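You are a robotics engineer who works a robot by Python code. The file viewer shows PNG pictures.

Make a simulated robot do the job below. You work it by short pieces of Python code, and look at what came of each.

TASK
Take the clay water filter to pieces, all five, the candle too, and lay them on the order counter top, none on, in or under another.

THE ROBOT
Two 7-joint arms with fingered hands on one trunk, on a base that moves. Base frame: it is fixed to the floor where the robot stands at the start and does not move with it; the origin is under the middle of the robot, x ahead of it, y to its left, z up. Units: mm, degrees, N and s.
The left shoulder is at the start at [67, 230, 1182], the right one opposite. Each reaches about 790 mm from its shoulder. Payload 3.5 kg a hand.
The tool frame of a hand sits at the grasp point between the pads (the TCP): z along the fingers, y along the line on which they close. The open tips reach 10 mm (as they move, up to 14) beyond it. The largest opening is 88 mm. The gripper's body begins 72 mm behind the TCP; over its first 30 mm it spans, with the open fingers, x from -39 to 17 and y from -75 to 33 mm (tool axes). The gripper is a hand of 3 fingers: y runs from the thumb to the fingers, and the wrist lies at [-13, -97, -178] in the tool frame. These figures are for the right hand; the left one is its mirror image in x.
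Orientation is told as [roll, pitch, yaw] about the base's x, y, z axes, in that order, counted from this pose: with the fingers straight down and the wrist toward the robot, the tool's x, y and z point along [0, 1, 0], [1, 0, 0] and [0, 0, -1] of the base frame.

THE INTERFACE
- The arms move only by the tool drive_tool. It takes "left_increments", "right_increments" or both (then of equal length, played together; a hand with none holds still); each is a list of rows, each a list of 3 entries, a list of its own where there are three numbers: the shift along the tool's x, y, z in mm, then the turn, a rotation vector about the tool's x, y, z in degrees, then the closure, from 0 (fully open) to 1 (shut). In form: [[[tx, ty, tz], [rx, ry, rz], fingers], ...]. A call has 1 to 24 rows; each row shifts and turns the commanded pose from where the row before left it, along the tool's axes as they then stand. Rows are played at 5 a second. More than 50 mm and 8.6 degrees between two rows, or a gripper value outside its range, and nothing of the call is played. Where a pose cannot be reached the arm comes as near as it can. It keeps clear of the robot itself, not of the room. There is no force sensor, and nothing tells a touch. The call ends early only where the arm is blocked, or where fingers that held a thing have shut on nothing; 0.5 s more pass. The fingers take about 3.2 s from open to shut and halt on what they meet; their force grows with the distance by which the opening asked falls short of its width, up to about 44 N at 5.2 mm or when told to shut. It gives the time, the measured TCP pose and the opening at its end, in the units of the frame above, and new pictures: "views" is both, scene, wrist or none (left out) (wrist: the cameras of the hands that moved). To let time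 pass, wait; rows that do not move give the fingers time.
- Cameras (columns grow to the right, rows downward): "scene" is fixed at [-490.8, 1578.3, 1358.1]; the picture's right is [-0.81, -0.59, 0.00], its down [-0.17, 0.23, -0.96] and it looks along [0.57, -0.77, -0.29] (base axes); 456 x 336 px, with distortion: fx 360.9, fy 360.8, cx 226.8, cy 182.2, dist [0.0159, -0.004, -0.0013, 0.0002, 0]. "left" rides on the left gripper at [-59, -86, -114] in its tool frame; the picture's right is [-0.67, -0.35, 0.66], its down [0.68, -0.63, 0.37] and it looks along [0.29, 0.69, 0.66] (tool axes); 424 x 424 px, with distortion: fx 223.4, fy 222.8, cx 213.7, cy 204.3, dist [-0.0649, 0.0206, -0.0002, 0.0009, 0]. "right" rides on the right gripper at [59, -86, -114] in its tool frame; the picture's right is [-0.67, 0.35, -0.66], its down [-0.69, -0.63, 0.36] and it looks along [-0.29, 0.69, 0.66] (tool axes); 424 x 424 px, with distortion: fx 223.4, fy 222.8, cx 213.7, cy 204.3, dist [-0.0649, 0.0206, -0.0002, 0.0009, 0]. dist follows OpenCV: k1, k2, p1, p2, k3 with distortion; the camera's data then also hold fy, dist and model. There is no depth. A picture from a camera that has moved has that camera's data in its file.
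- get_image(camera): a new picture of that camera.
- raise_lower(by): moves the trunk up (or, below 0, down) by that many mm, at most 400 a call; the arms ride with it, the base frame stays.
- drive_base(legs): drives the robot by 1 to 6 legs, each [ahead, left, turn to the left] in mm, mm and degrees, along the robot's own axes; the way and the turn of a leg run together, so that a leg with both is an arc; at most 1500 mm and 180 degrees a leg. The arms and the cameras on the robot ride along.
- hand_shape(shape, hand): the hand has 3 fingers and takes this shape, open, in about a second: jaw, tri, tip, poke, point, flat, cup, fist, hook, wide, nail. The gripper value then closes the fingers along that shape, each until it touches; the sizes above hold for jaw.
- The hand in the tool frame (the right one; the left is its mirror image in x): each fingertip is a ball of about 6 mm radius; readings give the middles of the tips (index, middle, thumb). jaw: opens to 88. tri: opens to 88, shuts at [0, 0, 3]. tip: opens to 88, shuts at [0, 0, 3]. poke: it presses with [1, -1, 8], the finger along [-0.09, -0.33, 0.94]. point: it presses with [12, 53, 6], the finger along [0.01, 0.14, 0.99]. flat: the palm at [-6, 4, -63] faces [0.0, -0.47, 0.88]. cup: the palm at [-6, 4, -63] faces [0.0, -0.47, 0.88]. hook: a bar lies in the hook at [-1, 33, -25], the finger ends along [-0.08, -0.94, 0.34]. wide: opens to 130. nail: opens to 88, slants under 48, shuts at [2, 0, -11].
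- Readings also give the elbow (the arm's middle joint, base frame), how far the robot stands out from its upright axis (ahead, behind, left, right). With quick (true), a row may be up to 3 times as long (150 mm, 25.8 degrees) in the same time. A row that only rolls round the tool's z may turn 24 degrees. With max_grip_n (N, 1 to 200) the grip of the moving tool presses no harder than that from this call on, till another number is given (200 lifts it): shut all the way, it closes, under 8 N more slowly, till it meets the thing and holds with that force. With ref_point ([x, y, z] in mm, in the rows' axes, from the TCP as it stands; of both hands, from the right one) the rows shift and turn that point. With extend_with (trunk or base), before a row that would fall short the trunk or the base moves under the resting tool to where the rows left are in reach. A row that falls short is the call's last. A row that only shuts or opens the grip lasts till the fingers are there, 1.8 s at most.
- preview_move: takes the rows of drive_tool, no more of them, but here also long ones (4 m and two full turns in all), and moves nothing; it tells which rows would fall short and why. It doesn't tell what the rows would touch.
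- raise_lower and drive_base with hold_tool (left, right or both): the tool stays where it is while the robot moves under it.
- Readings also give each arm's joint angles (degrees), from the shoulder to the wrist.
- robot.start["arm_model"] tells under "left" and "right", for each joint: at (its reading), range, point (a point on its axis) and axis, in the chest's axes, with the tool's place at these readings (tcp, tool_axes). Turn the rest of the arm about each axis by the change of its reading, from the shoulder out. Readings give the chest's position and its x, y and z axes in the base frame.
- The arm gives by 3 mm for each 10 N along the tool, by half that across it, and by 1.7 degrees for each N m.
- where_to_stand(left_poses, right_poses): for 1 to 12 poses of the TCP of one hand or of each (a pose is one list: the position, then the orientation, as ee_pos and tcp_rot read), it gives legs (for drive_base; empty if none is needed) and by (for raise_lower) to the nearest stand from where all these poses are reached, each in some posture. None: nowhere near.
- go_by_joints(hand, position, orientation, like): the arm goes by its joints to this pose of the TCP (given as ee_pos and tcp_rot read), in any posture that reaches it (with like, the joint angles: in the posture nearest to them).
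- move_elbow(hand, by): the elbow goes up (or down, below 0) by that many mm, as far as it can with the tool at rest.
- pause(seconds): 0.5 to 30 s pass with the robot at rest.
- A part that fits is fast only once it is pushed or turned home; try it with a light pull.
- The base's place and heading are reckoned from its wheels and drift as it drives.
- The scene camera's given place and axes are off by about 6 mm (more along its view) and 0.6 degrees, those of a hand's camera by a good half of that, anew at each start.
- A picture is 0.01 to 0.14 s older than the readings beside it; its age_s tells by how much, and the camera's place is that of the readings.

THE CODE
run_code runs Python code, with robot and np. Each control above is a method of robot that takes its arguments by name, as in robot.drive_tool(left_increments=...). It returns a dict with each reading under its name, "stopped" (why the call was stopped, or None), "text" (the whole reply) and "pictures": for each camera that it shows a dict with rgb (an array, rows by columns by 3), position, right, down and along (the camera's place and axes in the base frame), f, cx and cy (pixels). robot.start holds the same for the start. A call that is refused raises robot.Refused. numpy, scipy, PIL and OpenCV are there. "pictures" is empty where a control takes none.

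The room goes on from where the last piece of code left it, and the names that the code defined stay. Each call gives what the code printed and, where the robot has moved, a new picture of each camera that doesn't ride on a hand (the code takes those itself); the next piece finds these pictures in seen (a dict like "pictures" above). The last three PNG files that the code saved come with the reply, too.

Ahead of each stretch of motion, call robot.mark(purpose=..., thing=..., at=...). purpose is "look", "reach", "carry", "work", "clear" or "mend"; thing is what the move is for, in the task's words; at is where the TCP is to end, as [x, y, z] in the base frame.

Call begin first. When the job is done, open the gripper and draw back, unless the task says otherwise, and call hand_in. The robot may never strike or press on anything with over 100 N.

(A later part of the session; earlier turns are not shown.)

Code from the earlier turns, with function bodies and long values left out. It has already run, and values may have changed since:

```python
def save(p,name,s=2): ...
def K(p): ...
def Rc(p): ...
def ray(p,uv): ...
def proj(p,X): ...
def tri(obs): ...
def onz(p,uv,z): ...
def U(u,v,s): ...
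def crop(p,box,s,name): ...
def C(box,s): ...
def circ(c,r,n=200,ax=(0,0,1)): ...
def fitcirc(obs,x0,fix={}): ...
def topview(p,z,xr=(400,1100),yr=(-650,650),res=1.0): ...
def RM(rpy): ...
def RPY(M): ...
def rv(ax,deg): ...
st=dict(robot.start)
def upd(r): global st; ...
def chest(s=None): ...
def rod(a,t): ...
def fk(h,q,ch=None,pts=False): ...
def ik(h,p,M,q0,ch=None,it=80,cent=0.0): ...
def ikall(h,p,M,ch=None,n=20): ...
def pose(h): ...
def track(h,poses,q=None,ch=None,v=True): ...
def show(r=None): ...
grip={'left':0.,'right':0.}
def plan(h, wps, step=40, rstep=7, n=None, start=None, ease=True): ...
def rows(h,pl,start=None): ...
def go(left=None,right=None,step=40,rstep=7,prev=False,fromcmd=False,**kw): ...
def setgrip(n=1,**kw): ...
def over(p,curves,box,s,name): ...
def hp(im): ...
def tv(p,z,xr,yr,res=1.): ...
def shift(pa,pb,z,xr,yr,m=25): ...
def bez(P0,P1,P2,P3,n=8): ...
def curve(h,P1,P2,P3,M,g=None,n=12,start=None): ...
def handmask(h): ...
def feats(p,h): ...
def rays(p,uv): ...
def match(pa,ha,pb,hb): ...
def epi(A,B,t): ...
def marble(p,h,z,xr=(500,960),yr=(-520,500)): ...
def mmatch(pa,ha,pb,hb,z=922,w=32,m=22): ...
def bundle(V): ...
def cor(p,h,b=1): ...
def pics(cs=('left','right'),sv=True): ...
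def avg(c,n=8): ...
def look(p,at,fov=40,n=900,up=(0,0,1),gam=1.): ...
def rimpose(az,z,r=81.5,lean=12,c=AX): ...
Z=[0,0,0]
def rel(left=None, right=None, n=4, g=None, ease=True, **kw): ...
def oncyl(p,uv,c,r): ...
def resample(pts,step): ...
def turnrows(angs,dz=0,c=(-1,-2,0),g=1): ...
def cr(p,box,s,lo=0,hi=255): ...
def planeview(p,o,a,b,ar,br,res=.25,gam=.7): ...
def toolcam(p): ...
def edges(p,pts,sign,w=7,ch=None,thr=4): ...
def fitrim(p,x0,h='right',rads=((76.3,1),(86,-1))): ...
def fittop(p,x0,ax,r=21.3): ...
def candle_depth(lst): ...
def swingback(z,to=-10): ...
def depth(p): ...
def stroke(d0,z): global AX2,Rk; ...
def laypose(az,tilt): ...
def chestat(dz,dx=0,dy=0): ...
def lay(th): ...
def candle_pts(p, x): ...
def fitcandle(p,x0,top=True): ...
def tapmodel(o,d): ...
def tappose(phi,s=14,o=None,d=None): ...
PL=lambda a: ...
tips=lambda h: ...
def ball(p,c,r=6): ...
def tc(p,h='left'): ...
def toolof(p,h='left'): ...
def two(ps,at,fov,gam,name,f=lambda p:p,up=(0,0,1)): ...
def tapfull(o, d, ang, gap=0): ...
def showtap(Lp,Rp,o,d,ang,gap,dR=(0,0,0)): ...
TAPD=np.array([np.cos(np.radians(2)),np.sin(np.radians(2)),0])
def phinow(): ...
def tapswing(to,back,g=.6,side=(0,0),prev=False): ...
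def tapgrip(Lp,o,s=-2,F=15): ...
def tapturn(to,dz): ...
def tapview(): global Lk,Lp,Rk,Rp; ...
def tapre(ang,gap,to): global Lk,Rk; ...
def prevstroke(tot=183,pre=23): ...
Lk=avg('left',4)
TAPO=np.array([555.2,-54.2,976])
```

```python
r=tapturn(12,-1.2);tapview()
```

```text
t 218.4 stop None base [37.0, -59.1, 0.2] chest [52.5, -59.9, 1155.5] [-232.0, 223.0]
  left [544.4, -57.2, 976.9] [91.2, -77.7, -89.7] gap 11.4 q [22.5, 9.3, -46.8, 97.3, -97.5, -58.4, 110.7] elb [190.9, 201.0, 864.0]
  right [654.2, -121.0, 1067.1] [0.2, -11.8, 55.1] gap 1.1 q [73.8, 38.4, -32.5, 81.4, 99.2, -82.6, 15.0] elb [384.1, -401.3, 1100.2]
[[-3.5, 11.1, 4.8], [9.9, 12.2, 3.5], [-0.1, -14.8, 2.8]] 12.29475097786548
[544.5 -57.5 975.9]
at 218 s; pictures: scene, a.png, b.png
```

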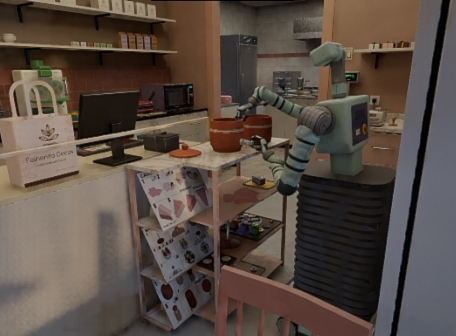

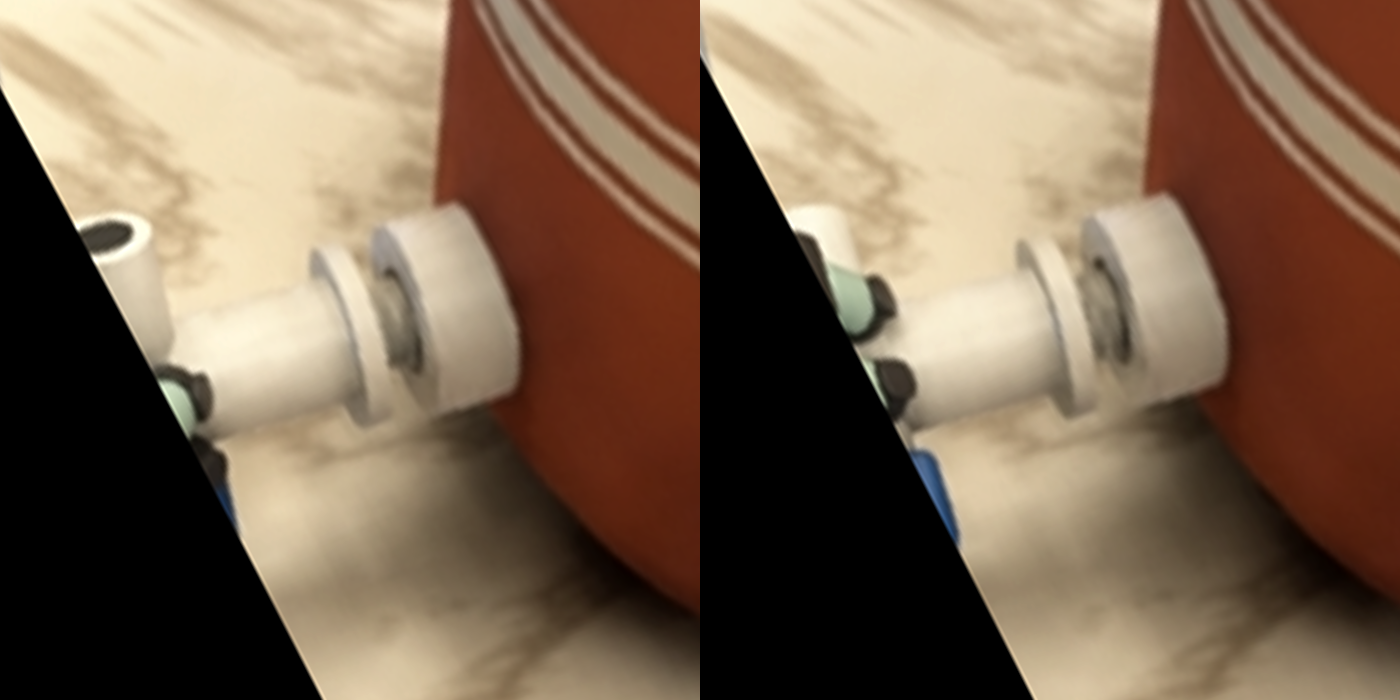

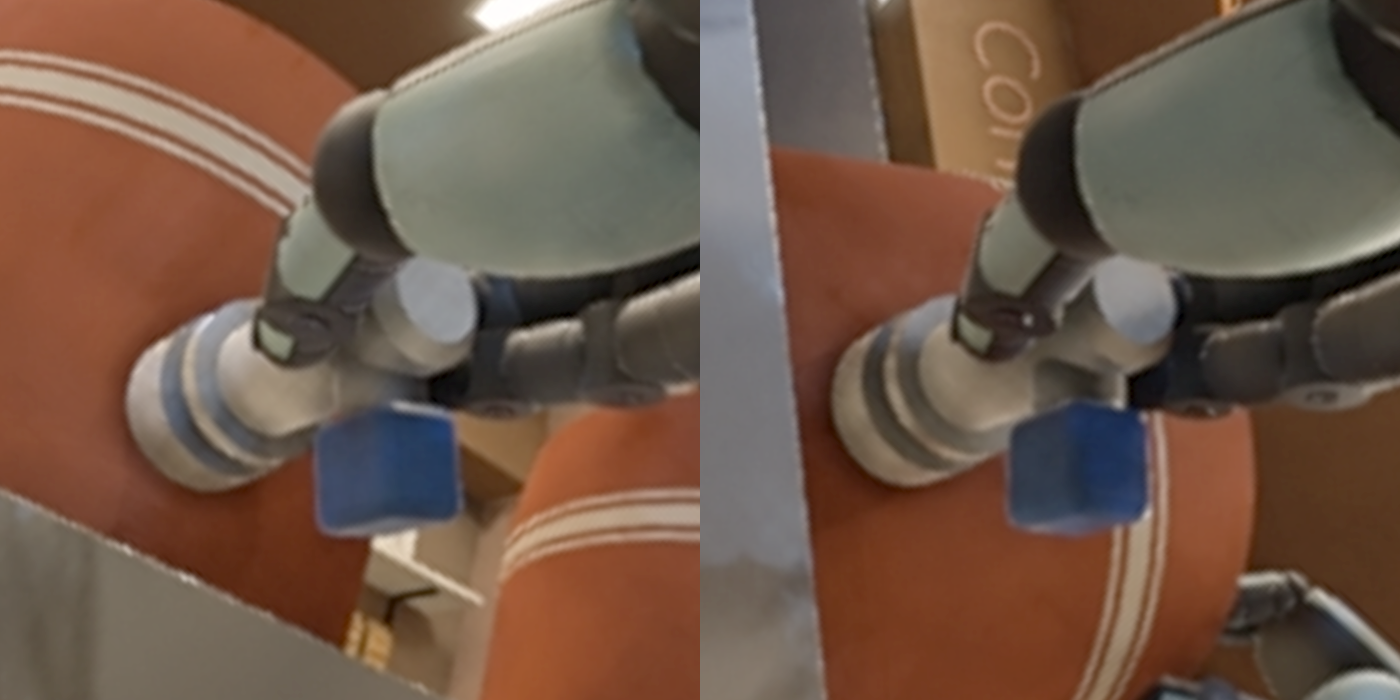

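```python
TAPO=np.array([555,-53.8,975.8])
tapre(976,7.8,193)
```

```text
open [541.6 -54.7 977.1] [  0.   -1.3 -20.4]
t 224.3 stop None base [37.0, -59.1, 0.2] chest [52.4, -59.1, 1152.6] [-232.0, 223.0]
  left [522.6, -53.2, 974.7] [-91.2, 77.1, 90.2] gap 34.5 q [72.3, 19.7, -71.9, 114.0, 78.5, -154.1, -32.2] elb [385.0, 191.0, 1039.8]
  right [654.2, -121.0, 1067.1] [0.1, -11.7, 55.0] gap 1.1 q [74.0, 38.6, -32.5, 81.3, 99.3, -82.8, 15.1] elb [386.9, -402.5, 1099.0]
192.89384742004333
[521.9 -54.3 976. ]
at 224 s; pictures: scene, a.png, b.png
```

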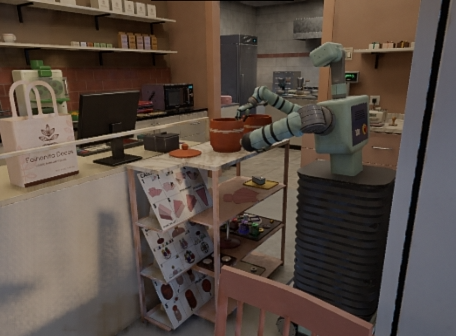

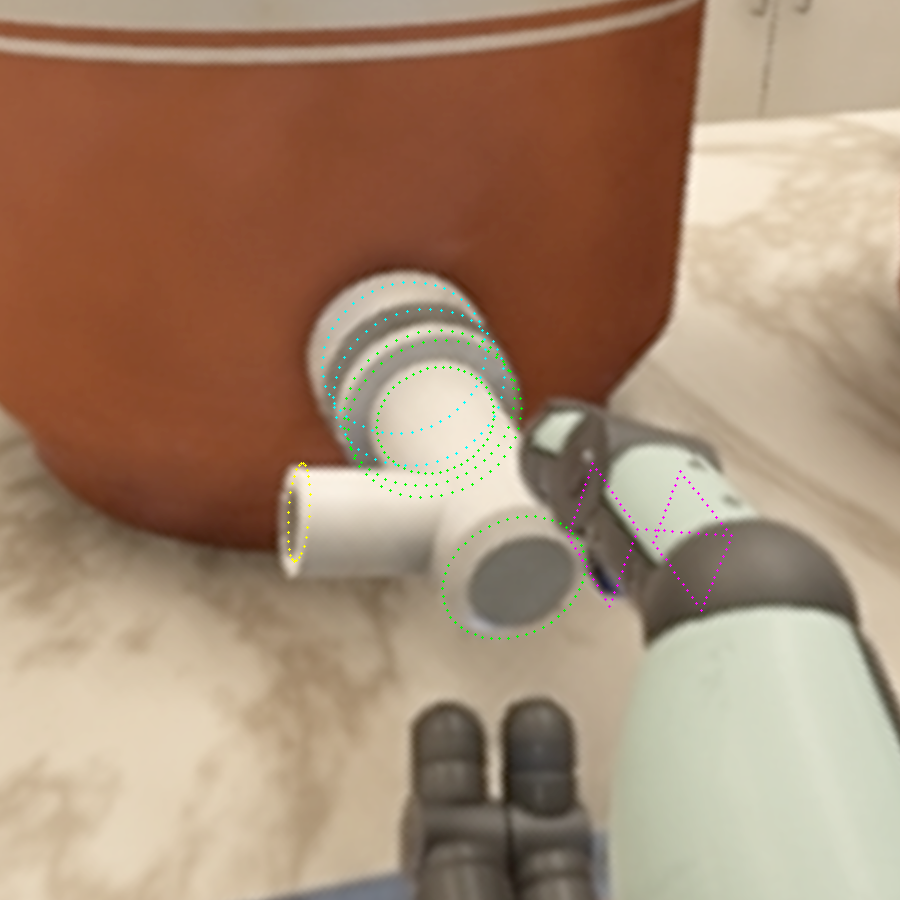

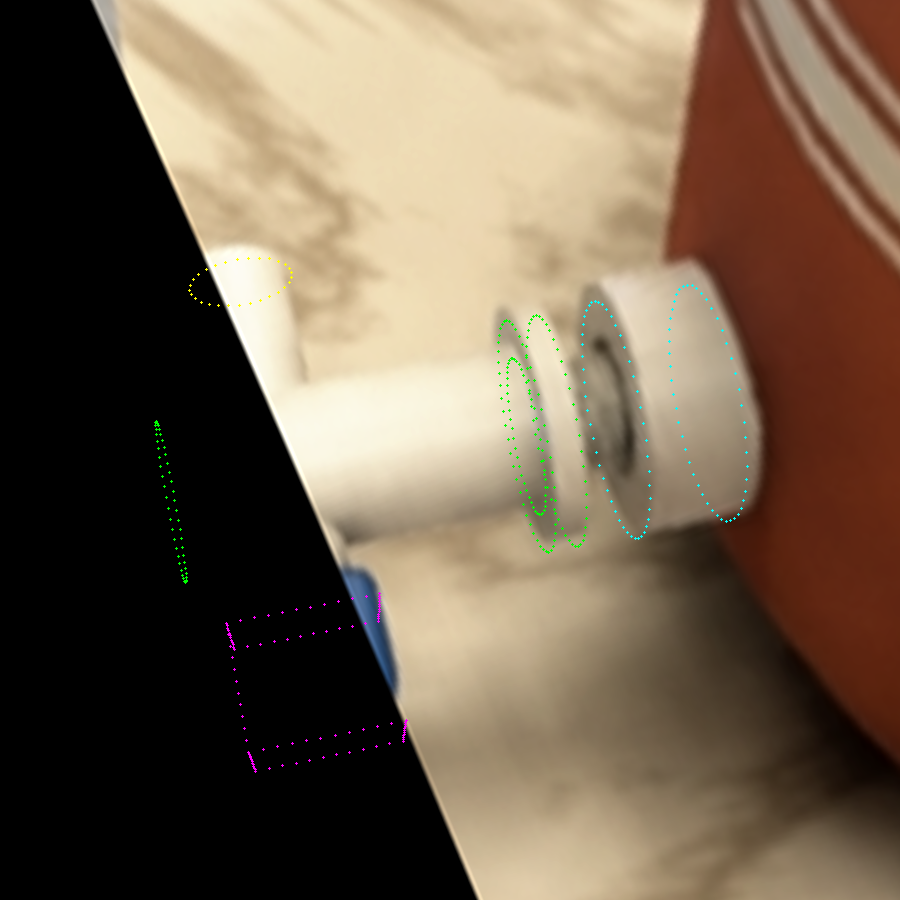

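```python
if prevstroke(150):
    r=tapgrip(Lk,TAPO+[0,1.0,.6]-TAPD*7.8,s=-.5)
    r=tapturn(72,-4.5);tapview()
```

```text
every row is in reach
left fingertips at the last pose, as now bent (base frame): [[548.0, -73.0, 989.0], [548.0, -62.0, 998.0], [547.0, -37.0, 957.0]]
shift [-1.9  1.4 24.8]
[545.6, -51.7, 974.7] 14.2 [[-5.2, 9.3, 3.4], [9.0, 11.7, 3.8], [0.2, -16.9, 1.5]] None
t 230.6 stop None base [37.0, -59.0, 0.2] chest [51.9, -58.9, 1153.1] [-232.0, 223.0]
  left [542.7, -55.0, 974.8] [90.0, -17.9, -88.5] gap 12.7 q [27.2, 25.4, -46.7, 117.1, -38.0, -33.7, 5.2] elb [220.9, 277.8, 893.6]
  right [654.4, -121.3, 1067.1] [0.1, -11.7, 55.0] gap 1.1 q [73.9, 38.5, -32.5, 81.1, 99.3, -82.7, 14.9] elb [386.9, -402.5, 1099.0]
[[-5.2, 9.3, 3.4], [9.1, 9.6, 3.2], [-3.6, -18.4, 3.5]] 72.09936189220925
[540.8 -54.4 975. ]
at 231 s; pictures: scene, a.png, b.png
```

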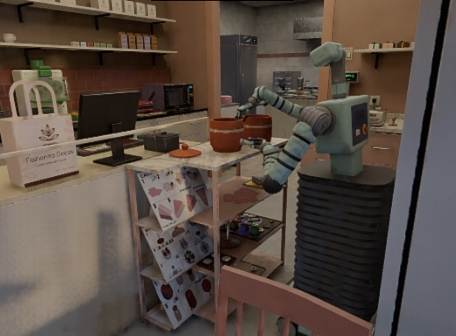

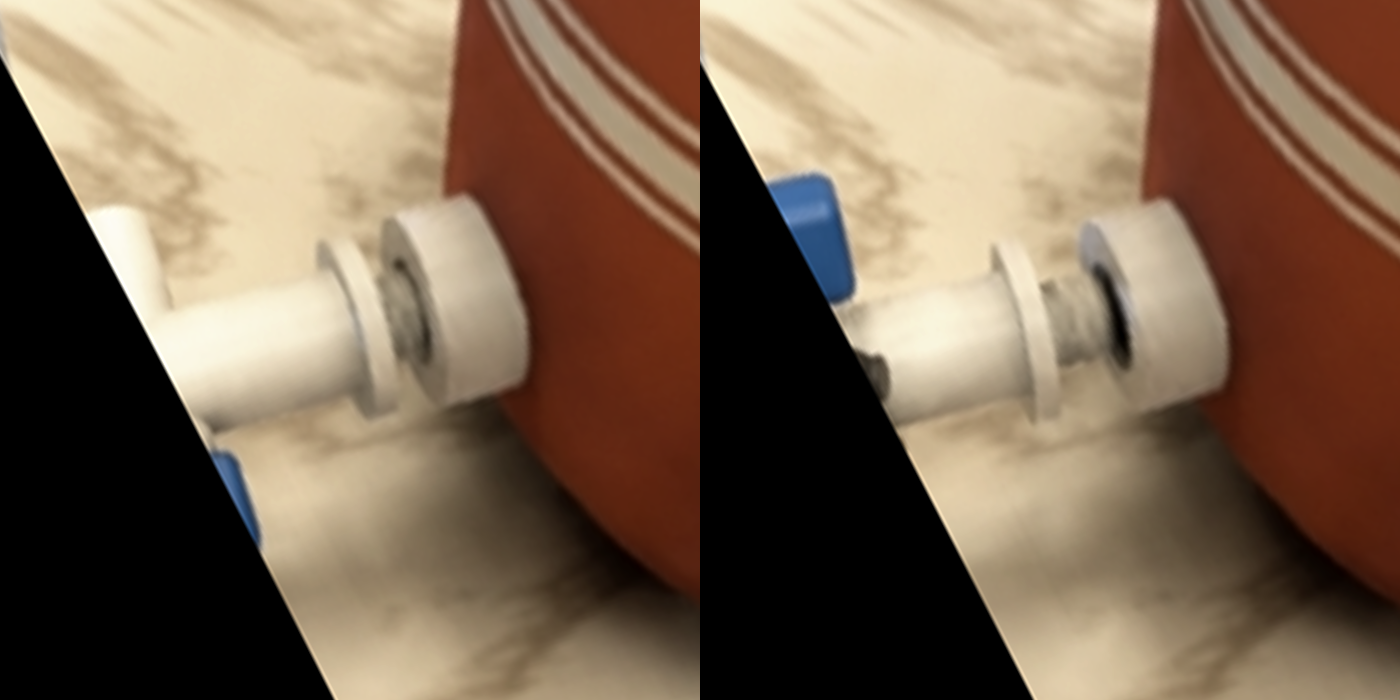

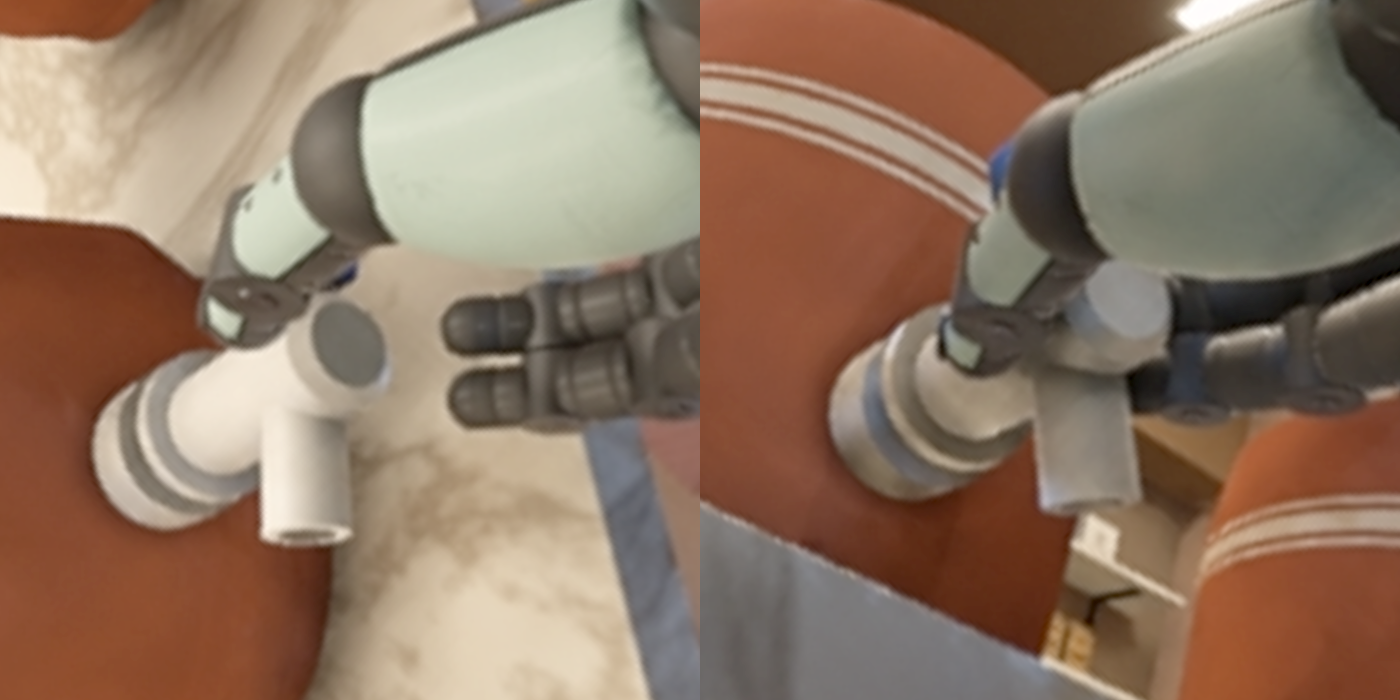

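```python
def layA(yaw,th):
    u=-np.array([np.cos(np.radians(yaw)),np.sin(np.radians(yaw)),0]);t=np.radians(th)
    z=u*np.cos(t)-np.array([0,0,np.sin(t)]);y=-u*np.sin(t)-np.array([0,0,np.cos(t)]);return np.array([np.cross(y,z),y,z]).T
MA=layA(-75,55);p,M=pose('left')
w0=(p-M[:,2]*14,M,1)
wl=[w0]+curve('left',[505,30,1025],[625,150,1060],[625,150,985],MA,start=w0[:2])
q=np.array(st['left_joint angles'])
for w in wl:
    c=w[0]+w[1]@[-59,-86,-114];tp=w[0]+w[1]@[0,-2.5,50];q=track('left',[w[:2]],q=q,v=False);J=fk('left',q,None,True)[2]
    print(w[0].round(),'cam',c.round(),'stem',tp.round(),round(np.hypot(tp[0]-699,tp[1]+49)),'wrist',J[5].round(),'elb',J[3].round())
pr_,Mr_=pose('right');v0=(pr_+[0,0,50],Mr_,.6)
wr=[v0]+[(a,b,.6-.6*(i+1)/12) for i,(a,b,_) in enumerate(curve('right',pr_+[-3,-3,90],[625,-150,1195],[590,-175,1215],RM([0,-6,50]),start=v0[:2]))]
go(left=wl+[([625,150,963],MA)],right=wr,prev=True,step=25);
```

```text
[529. -55. 975.] cam [413.   5. 892.] stem [579. -52. 974.] 120 wrist [348.  36. 957.] elb [215. 282. 890.]
[526. -33. 987.] cam [396.  26. 927.] stem [575. -28. 978.] 126 wrist [ 342.   51. 1003.] elb [238. 303. 912.]
[528. -11. 998.] cam [388.  46. 963.] stem [574.  -2. 982.] 133 wrist [ 346.   65. 1047.] elb [257. 311. 928.]
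[ 534.   13. 1008.] cam [388.  64. 999.] stem [577.  24. 985.] 142 wrist [ 360.   78. 1090.] elb [280. 316. 950.]
[ 543.   36. 1016.] cam [ 396.   81. 1034.] stem [581.  50. 987.] 154 wrist [ 383.   90. 1129.] elb [310. 334. 996.]
[ 555.   58. 1023.] cam [ 411.   96. 1066.] stem [587.  75. 989.] 167 wrist [ 414.  100. 1162.] elb [ 332.  359. 1068.]
[ 568.   79. 1027.] cam [ 432.  110. 1094.] stem [594.  99. 989.] 181 wrist [ 450.  109. 1189.] elb [ 341.  369. 1130.]
[ 582.   99. 1028.] cam [ 456.  121. 1116.] stem [601. 121. 988.] 196 wrist [ 488.  117. 1207.] elb [ 347.  364. 1166.]
[ 595.  116. 1027.] cam [ 482.  130. 1132.] stem [608. 140. 985.] 210 wrist [ 526.  125. 1218.] elb [ 355.  352. 1182.]
[ 607.  130. 1022.] cam [ 507.  137. 1140.] stem [614. 156. 980.] 222 wrist [ 562.  130. 1220.] elb [ 365.  337. 1185.]
[ 616.  141. 1014.] cam [ 530.  142. 1142.] stem [618. 168. 972.] 232 wrist [ 592.  134. 1215.] elb [ 375.  319. 1181.]
[ 623.  148. 1002.] cam [ 549.  143. 1137.] stem [620. 176. 961.] 239 wrist [ 619.  135. 1204.] elb [ 385.  300. 1173.]
[625. 150. 985.] cam [ 567.  140. 1128.] stem [617. 180. 945.] 243 wrist [ 643.  131. 1186.] elb [ 395.  275. 1162.]
18 rows every row is in reach
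left fingertips at the last pose, as now bent (base frame): [[620.0, 143.0, 954.0], [634.0, 147.0, 954.0], [617.0, 165.0, 969.0]]
right fingertips at the last pose, as now bent (base frame): [[589.0, -169.0, 1208.0], [600.0, -178.0, 1208.0], [584.0, -183.0, 1209.0]]
at 231 s; pictures: scene
```

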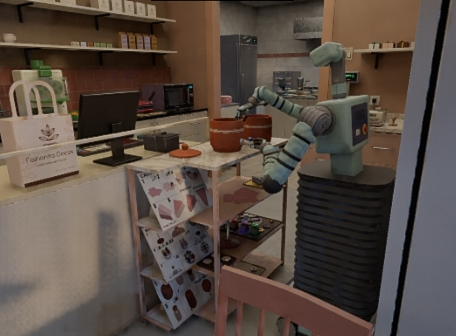

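```python
robot.mark(purpose='carry',thing='tap of the clay water filter',at=[625,150,964])
r=upd(robot.drive_tool(left_increments=[[[0,0,-4],Z,1],[[0,0,-6],Z,1],[[0,0,-4],Z,1],[Z,Z,1]],right_increments=[[Z,Z,.85],[Z,Z,.75],[Z,Z,.65],[Z,Z,.6]]));grip['right']=.6;show()
if st['right_finger_gap']>25 and not r['stopped']:
    r=go(left=wl[1:],right=wr,step=25);show();print(st['left_fingertips'])
L50=avg('left',4);R50=avg('right',4);save(L50,'left.png');save(R50,'right.png');save(look(R50,[620,150,960],25,gam=1.2),'a.png',1)
```

```text
t 232.9 stop None base [37.0, -59.1, 0.2] chest [54.1, -60.4, 1154.5] [-232.0, 223.0]
  left [528.4, -54.8, 973.6] [90.1, -18.3, -88.5] gap 13.5 q [25.0, 25.4, -47.2, 119.6, -39.1, -34.4, 4.8] elb [207.1, 279.2, 887.8]
  right [656.4, -122.7, 1063.1] [0.2, -11.8, 54.9] gap 36.0 q [73.3, 38.6, -32.3, 81.6, 98.8, -82.2, 14.7] elb [385.7, -403.0, 1097.3]
t 236.7 stop None base [37.0, -59.1, 0.2] chest [54.7, -58.9, 1155.3] [-232.0, 223.0]
  left [624.0, 149.8, 984.7] [-0.3, 35.0, -75.2] gap 14.2 q [80.3, 37.9, -45.0, 62.9, 119.1, -130.2, 7.6] elb [395.6, 270.6, 1124.1]
  right [587.5, -176.7, 1214.6] [0.1, -6.5, 50.1] gap 85.9 q [90.1, 54.3, -34.1, 89.3, 121.1, -101.5, 37.1] elb [373.3, -446.9, 1209.9]
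[[-5.2, 9.3, 3.4], [9.5, 10.5, 2.7], [0.4, -16.1, 2.7]]
at 237 s; pictures: scene, left.png, right.png, a.png
```

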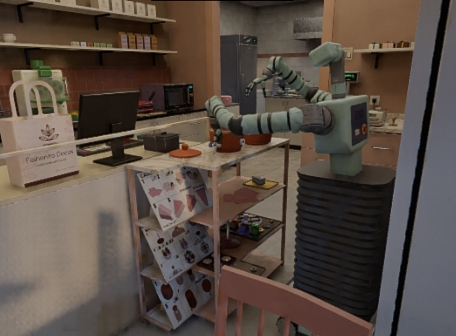

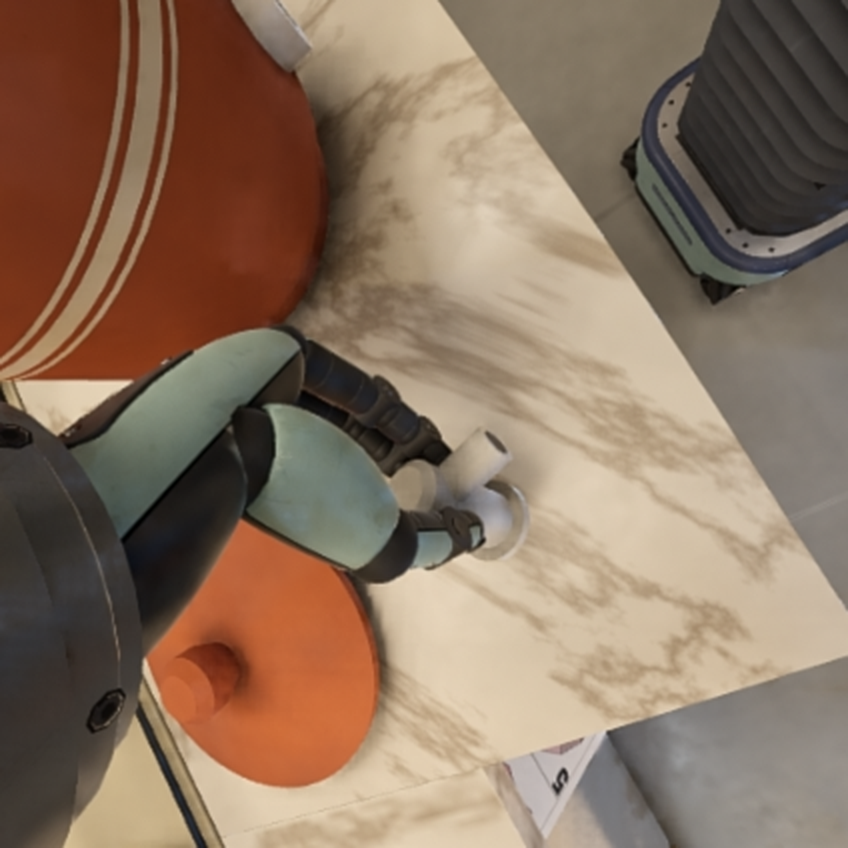

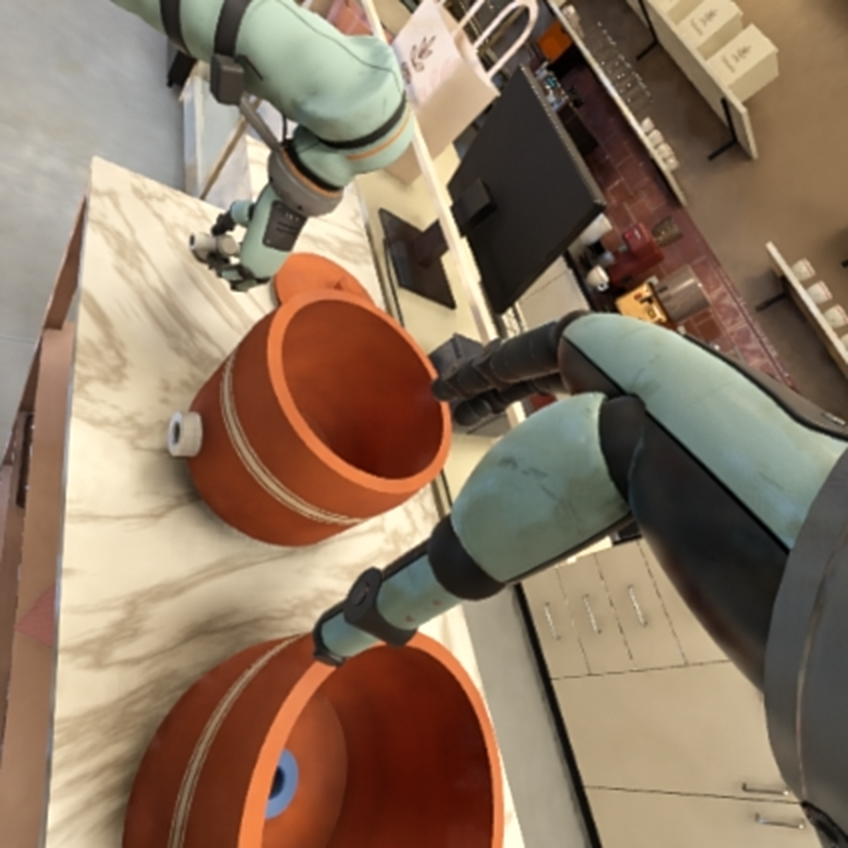

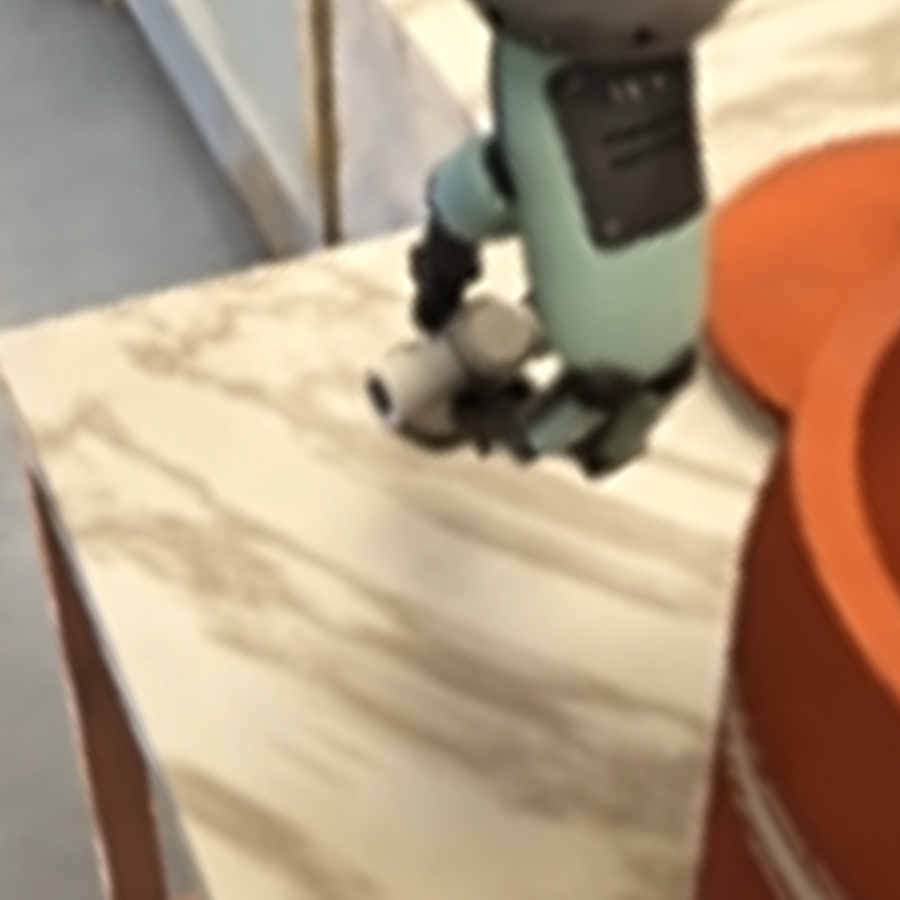

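```python
r=rel(left=[0,0,-20.5],n=5);show()
robot.mark(purpose='clear',thing='tap of the clay water filter',at=[590,150,1100])
gs=np.r_[np.linspace(.8,0,17),0]
r=upd(robot.drive_tool(left_increments=[[Z,Z,float(round(g,3))] for g in gs]));grip['left']=0;show();print(st['left_fingertips'])
L51=avg('left',3);R51=avg('right',3);save(L51,'left.png');save(look(R51,[620,150,960],25,gam=1.2),'a.png',1);S51=avg('scene',3);save(look(S51,[640,130,990],12,gam=.7),'b.png',1)
```

```text
t 238.0 stop None base [37.0, -59.1, 0.2] chest [54.9, -59.1, 1155.3] [-232.0, 223.0]
  left [623.1, 150.9, 964.2] [-0.2, 35.0, -75.2] gap 15.6 q [78.1, 37.3, -44.6, 63.3, 115.9, -127.8, 5.7] elb [391.0, 270.0, 1112.3]
  right [587.8, -176.8, 1214.4] [0.1, -6.5, 50.1] gap 85.9 q [90.1, 54.3, -34.1, 89.2, 121.1, -101.5, 37.1] elb [371.4, -447.8, 1206.3]
t 245.1 stop None base [37.0, -59.1, 0.2] chest [54.8, -59.1, 1155.3] [-232.0, 223.0]
  left [623.1, 150.9, 964.3] [-0.2, 35.0, -75.2] gap 84.6 q [78.1, 37.3, -44.6, 63.3, 115.9, -127.8, 5.7] elb [391.0, 270.0, 1112.3]
  right [587.8, -176.9, 1214.4] [0.1, -6.5, 50.1] gap 85.9 q [90.1, 54.3, -34.1, 89.2, 121.1, -101.5, 37.1] elb [371.4, -447.8, 1206.3]
[[-5.2, 48.2, 2.8], [8.6, 49.7, 2.3], [-0.2, -50.1, 1.1]]
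at 245 s; pictures: scene, left.png, a.png, b.png
```

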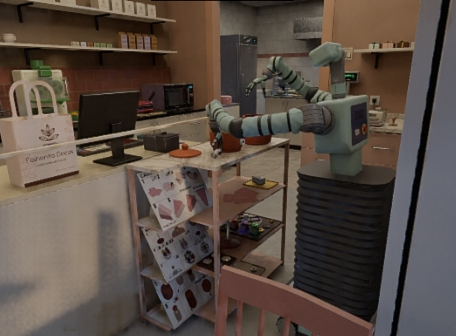

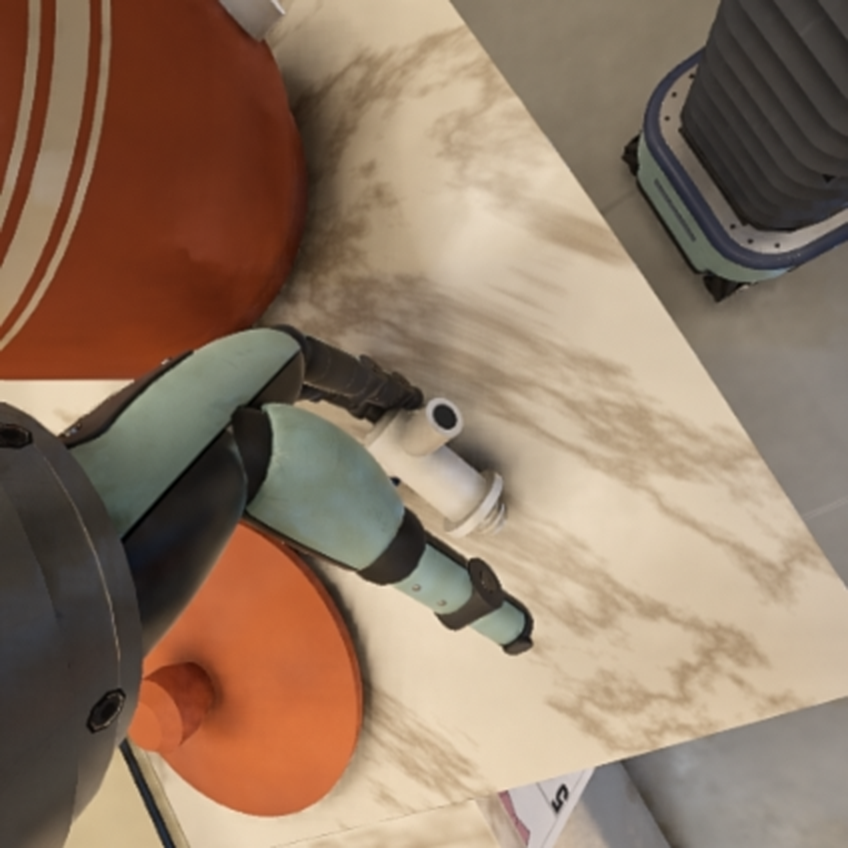

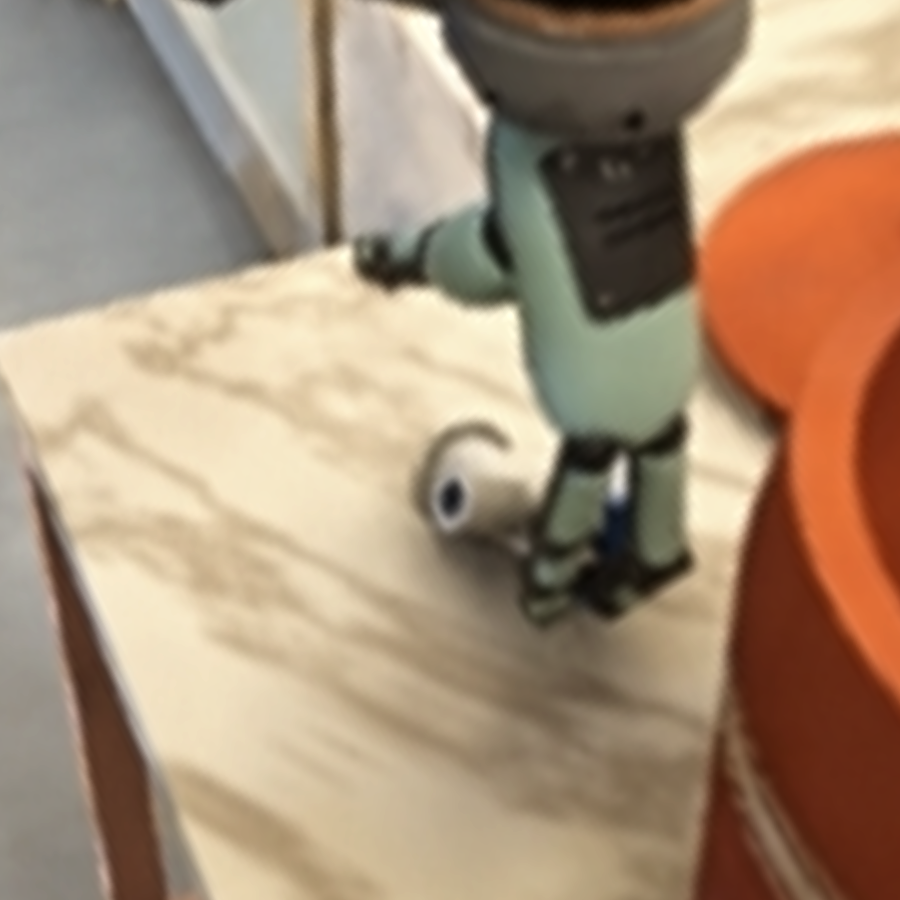

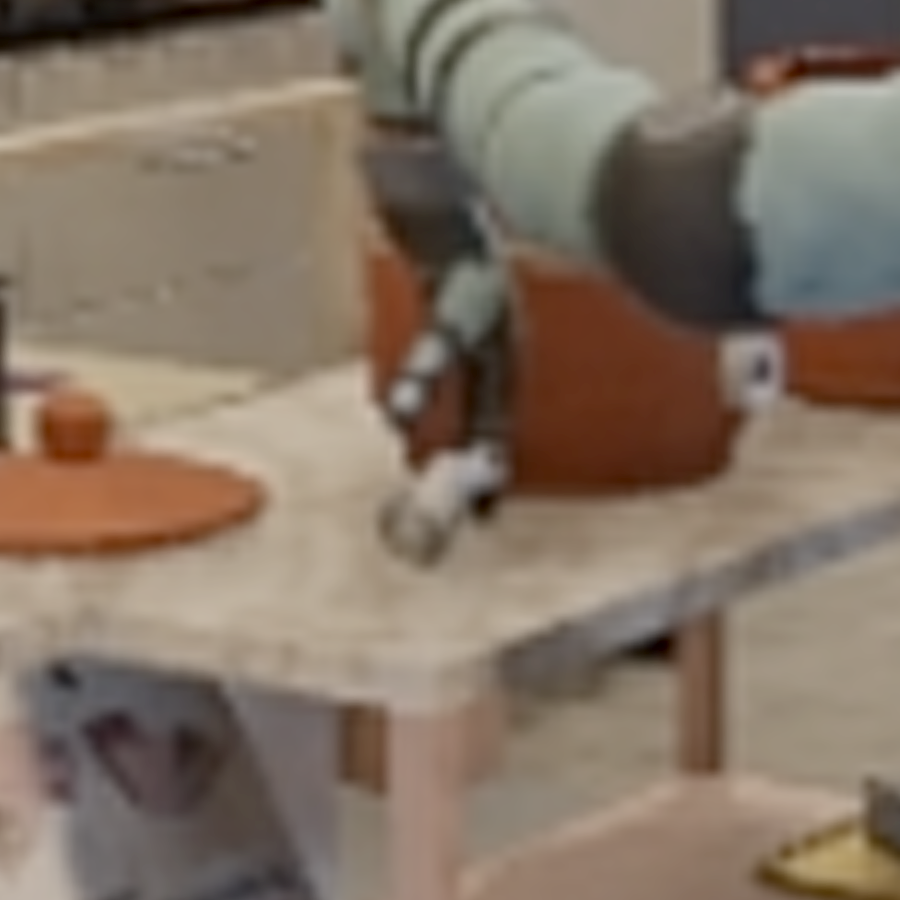

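```python
r=rel(left=[2,-21,-1.5],n=5);show()
L52=avg('left',3);R52=avg('right',3);save(L52,'left.png');save(look(R52,[620,150,960],25,gam=1.2),'a.png',1);S52=avg('scene',3);save(look(S52,[640,130,990],12,gam=.7),'b.png',1)
```

```text
t 246.6 stop None base [37.0, -59.1, 0.2] chest [54.7, -59.2, 1155.6] [-232.0, 223.0]
  left [628.2, 127.6, 963.2] [-0.2, 35.0, -75.3] gap 85.0 q [78.6, 33.6, -43.3, 61.2, 113.9, -128.7, 6.9] elb [400.6, 253.6, 1107.8]
  right [587.8, -177.0, 1214.5] [0.1, -6.5, 50.1] gap 85.9 q [90.1, 54.3, -34.1, 89.3, 121.0, -101.4, 37.0] elb [371.4, -447.2, 1204.7]
at 247 s; pictures: scene, left.png, a.png, b.png
```

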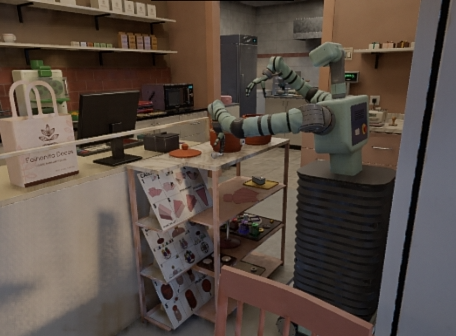

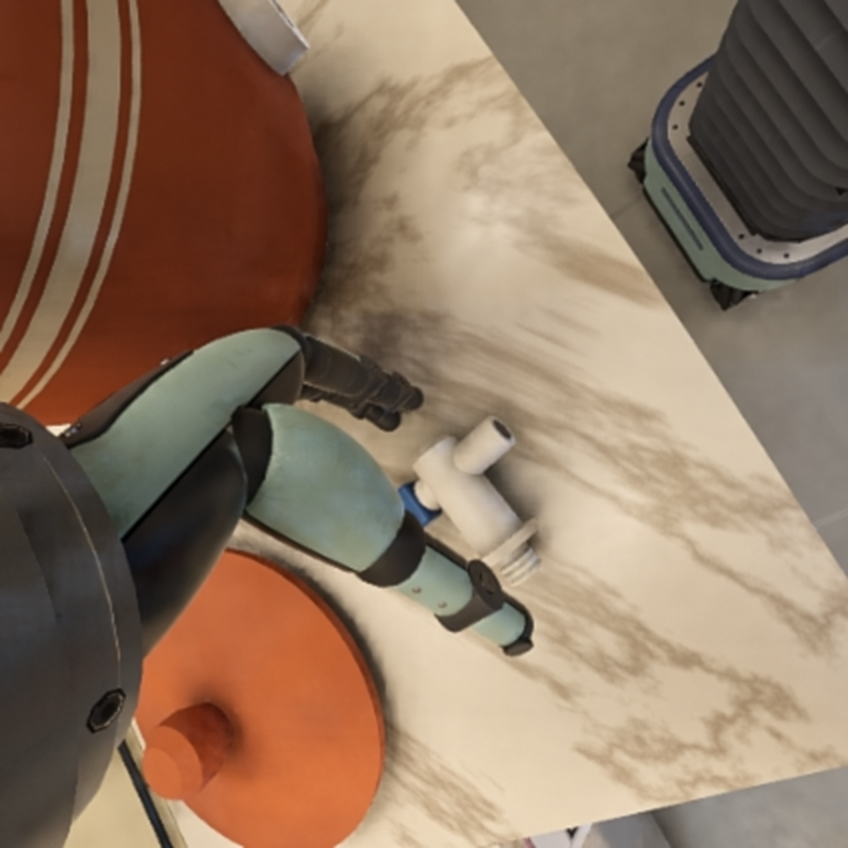

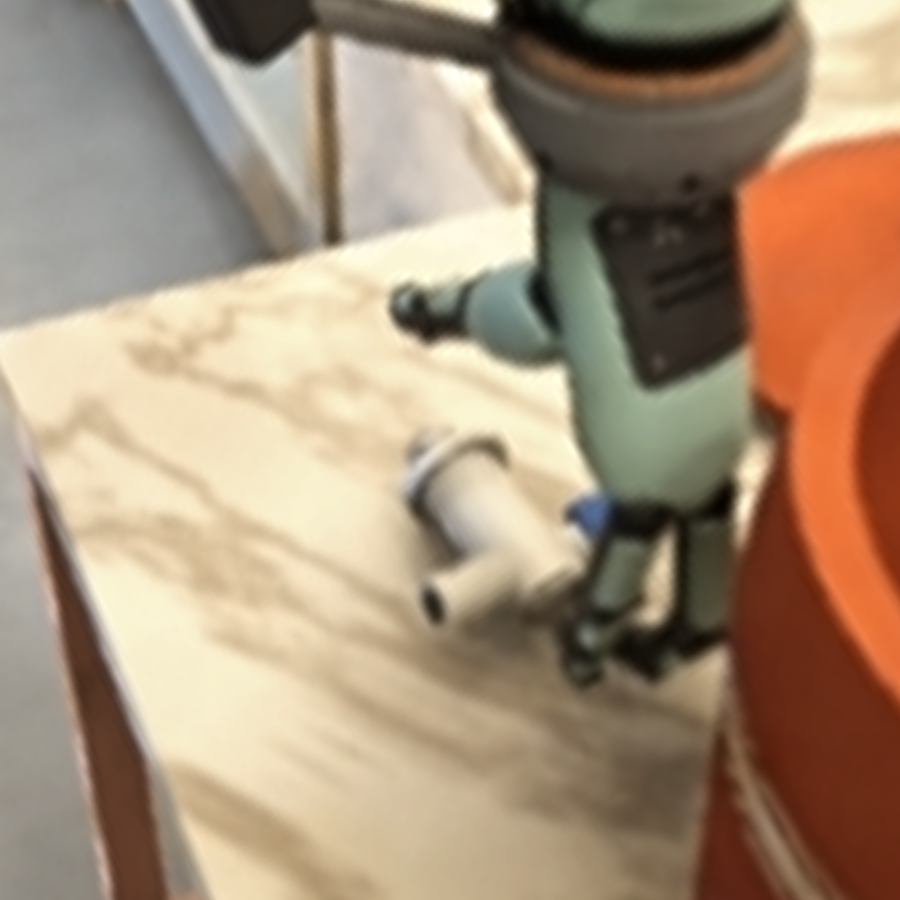

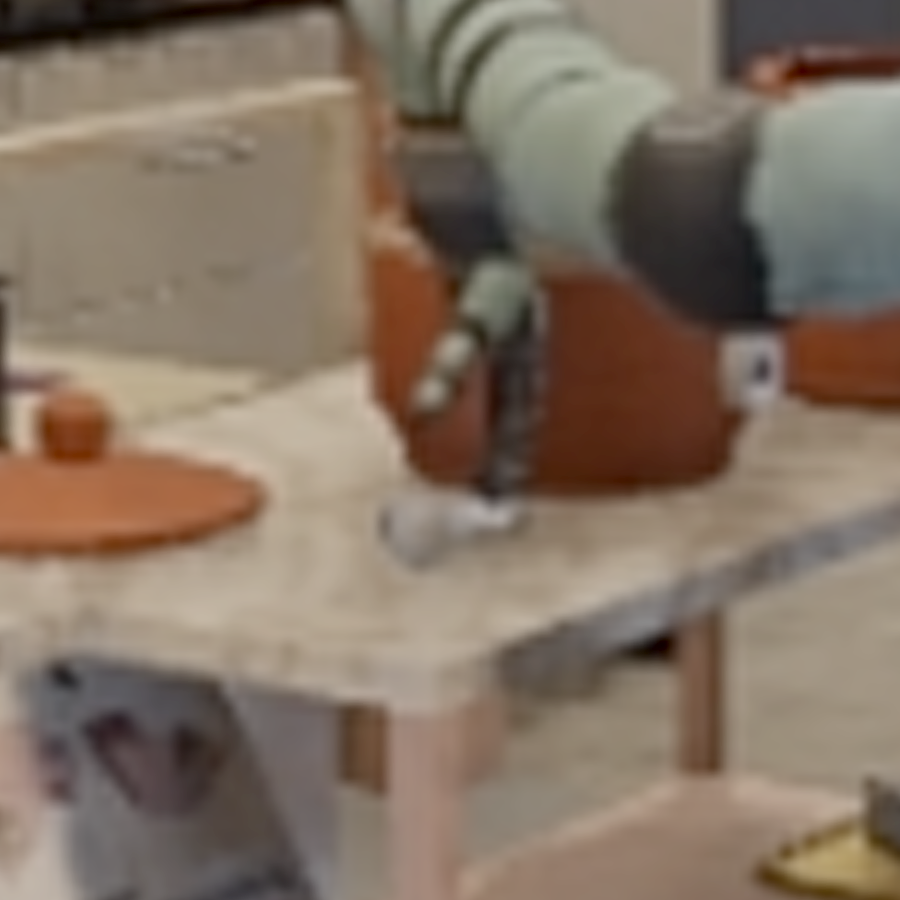

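```python
p,M=pose('left');w0=(p+[-2,0,45],M,0)
wl=[w0]+curve('left',[622,132,1080],[590,155,1150],[555,170,1190],RM([0,0,-70]),0,start=w0[:2])
r=go(left=wl,prev=True,step=35)
if r['text'].startswith('every'):
    robot.mark(purpose='clear',thing='tap of the clay water filter',at=[555,170,1190])
    r=go(left=wl,step=35);show()
L53=avg('left',3);R53=avg('right',3);S53=avg('scene',3);save(L53,'left.png');save(R53,'right.png');save(S53,'scene.png',3)
print(proj(L53,[[850,-350,947],[840,-420,947]])*2,proj(R53,[[850,-350,947]])*2)
```

```text
9 rows every row is in reach
left fingertips at the last pose, as now bent (base frame): [[564.0, 123.0, 1187.0], [578.0, 126.0, 1187.0], [535.0, 217.0, 1189.0]]
t 248.9 stop None base [37.0, -59.1, 0.2] chest [54.8, -58.7, 1154.9] [-232.0, 223.0]
  left [553.9, 168.2, 1187.9] [0.1, 0.1, -69.9] gap 87.0 q [80.3, 61.5, -23.7, 84.7, 145.9, -122.4, 18.5] elb [337.1, 375.0, 1184.5]
  right [588.2, -174.6, 1214.6] [0.1, -6.5, 50.1] gap 85.9 q [90.2, 54.2, -34.1, 89.1, 121.1, -101.5, 37.0] elb [374.1, -447.2, 1207.2]
[[359.87973666 297.70556827]
 [363.16689595 267.63480583]] [[455.71354603 751.73632104]]
at 249 s; pictures: scene, left.png, right.png, scene.png
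```

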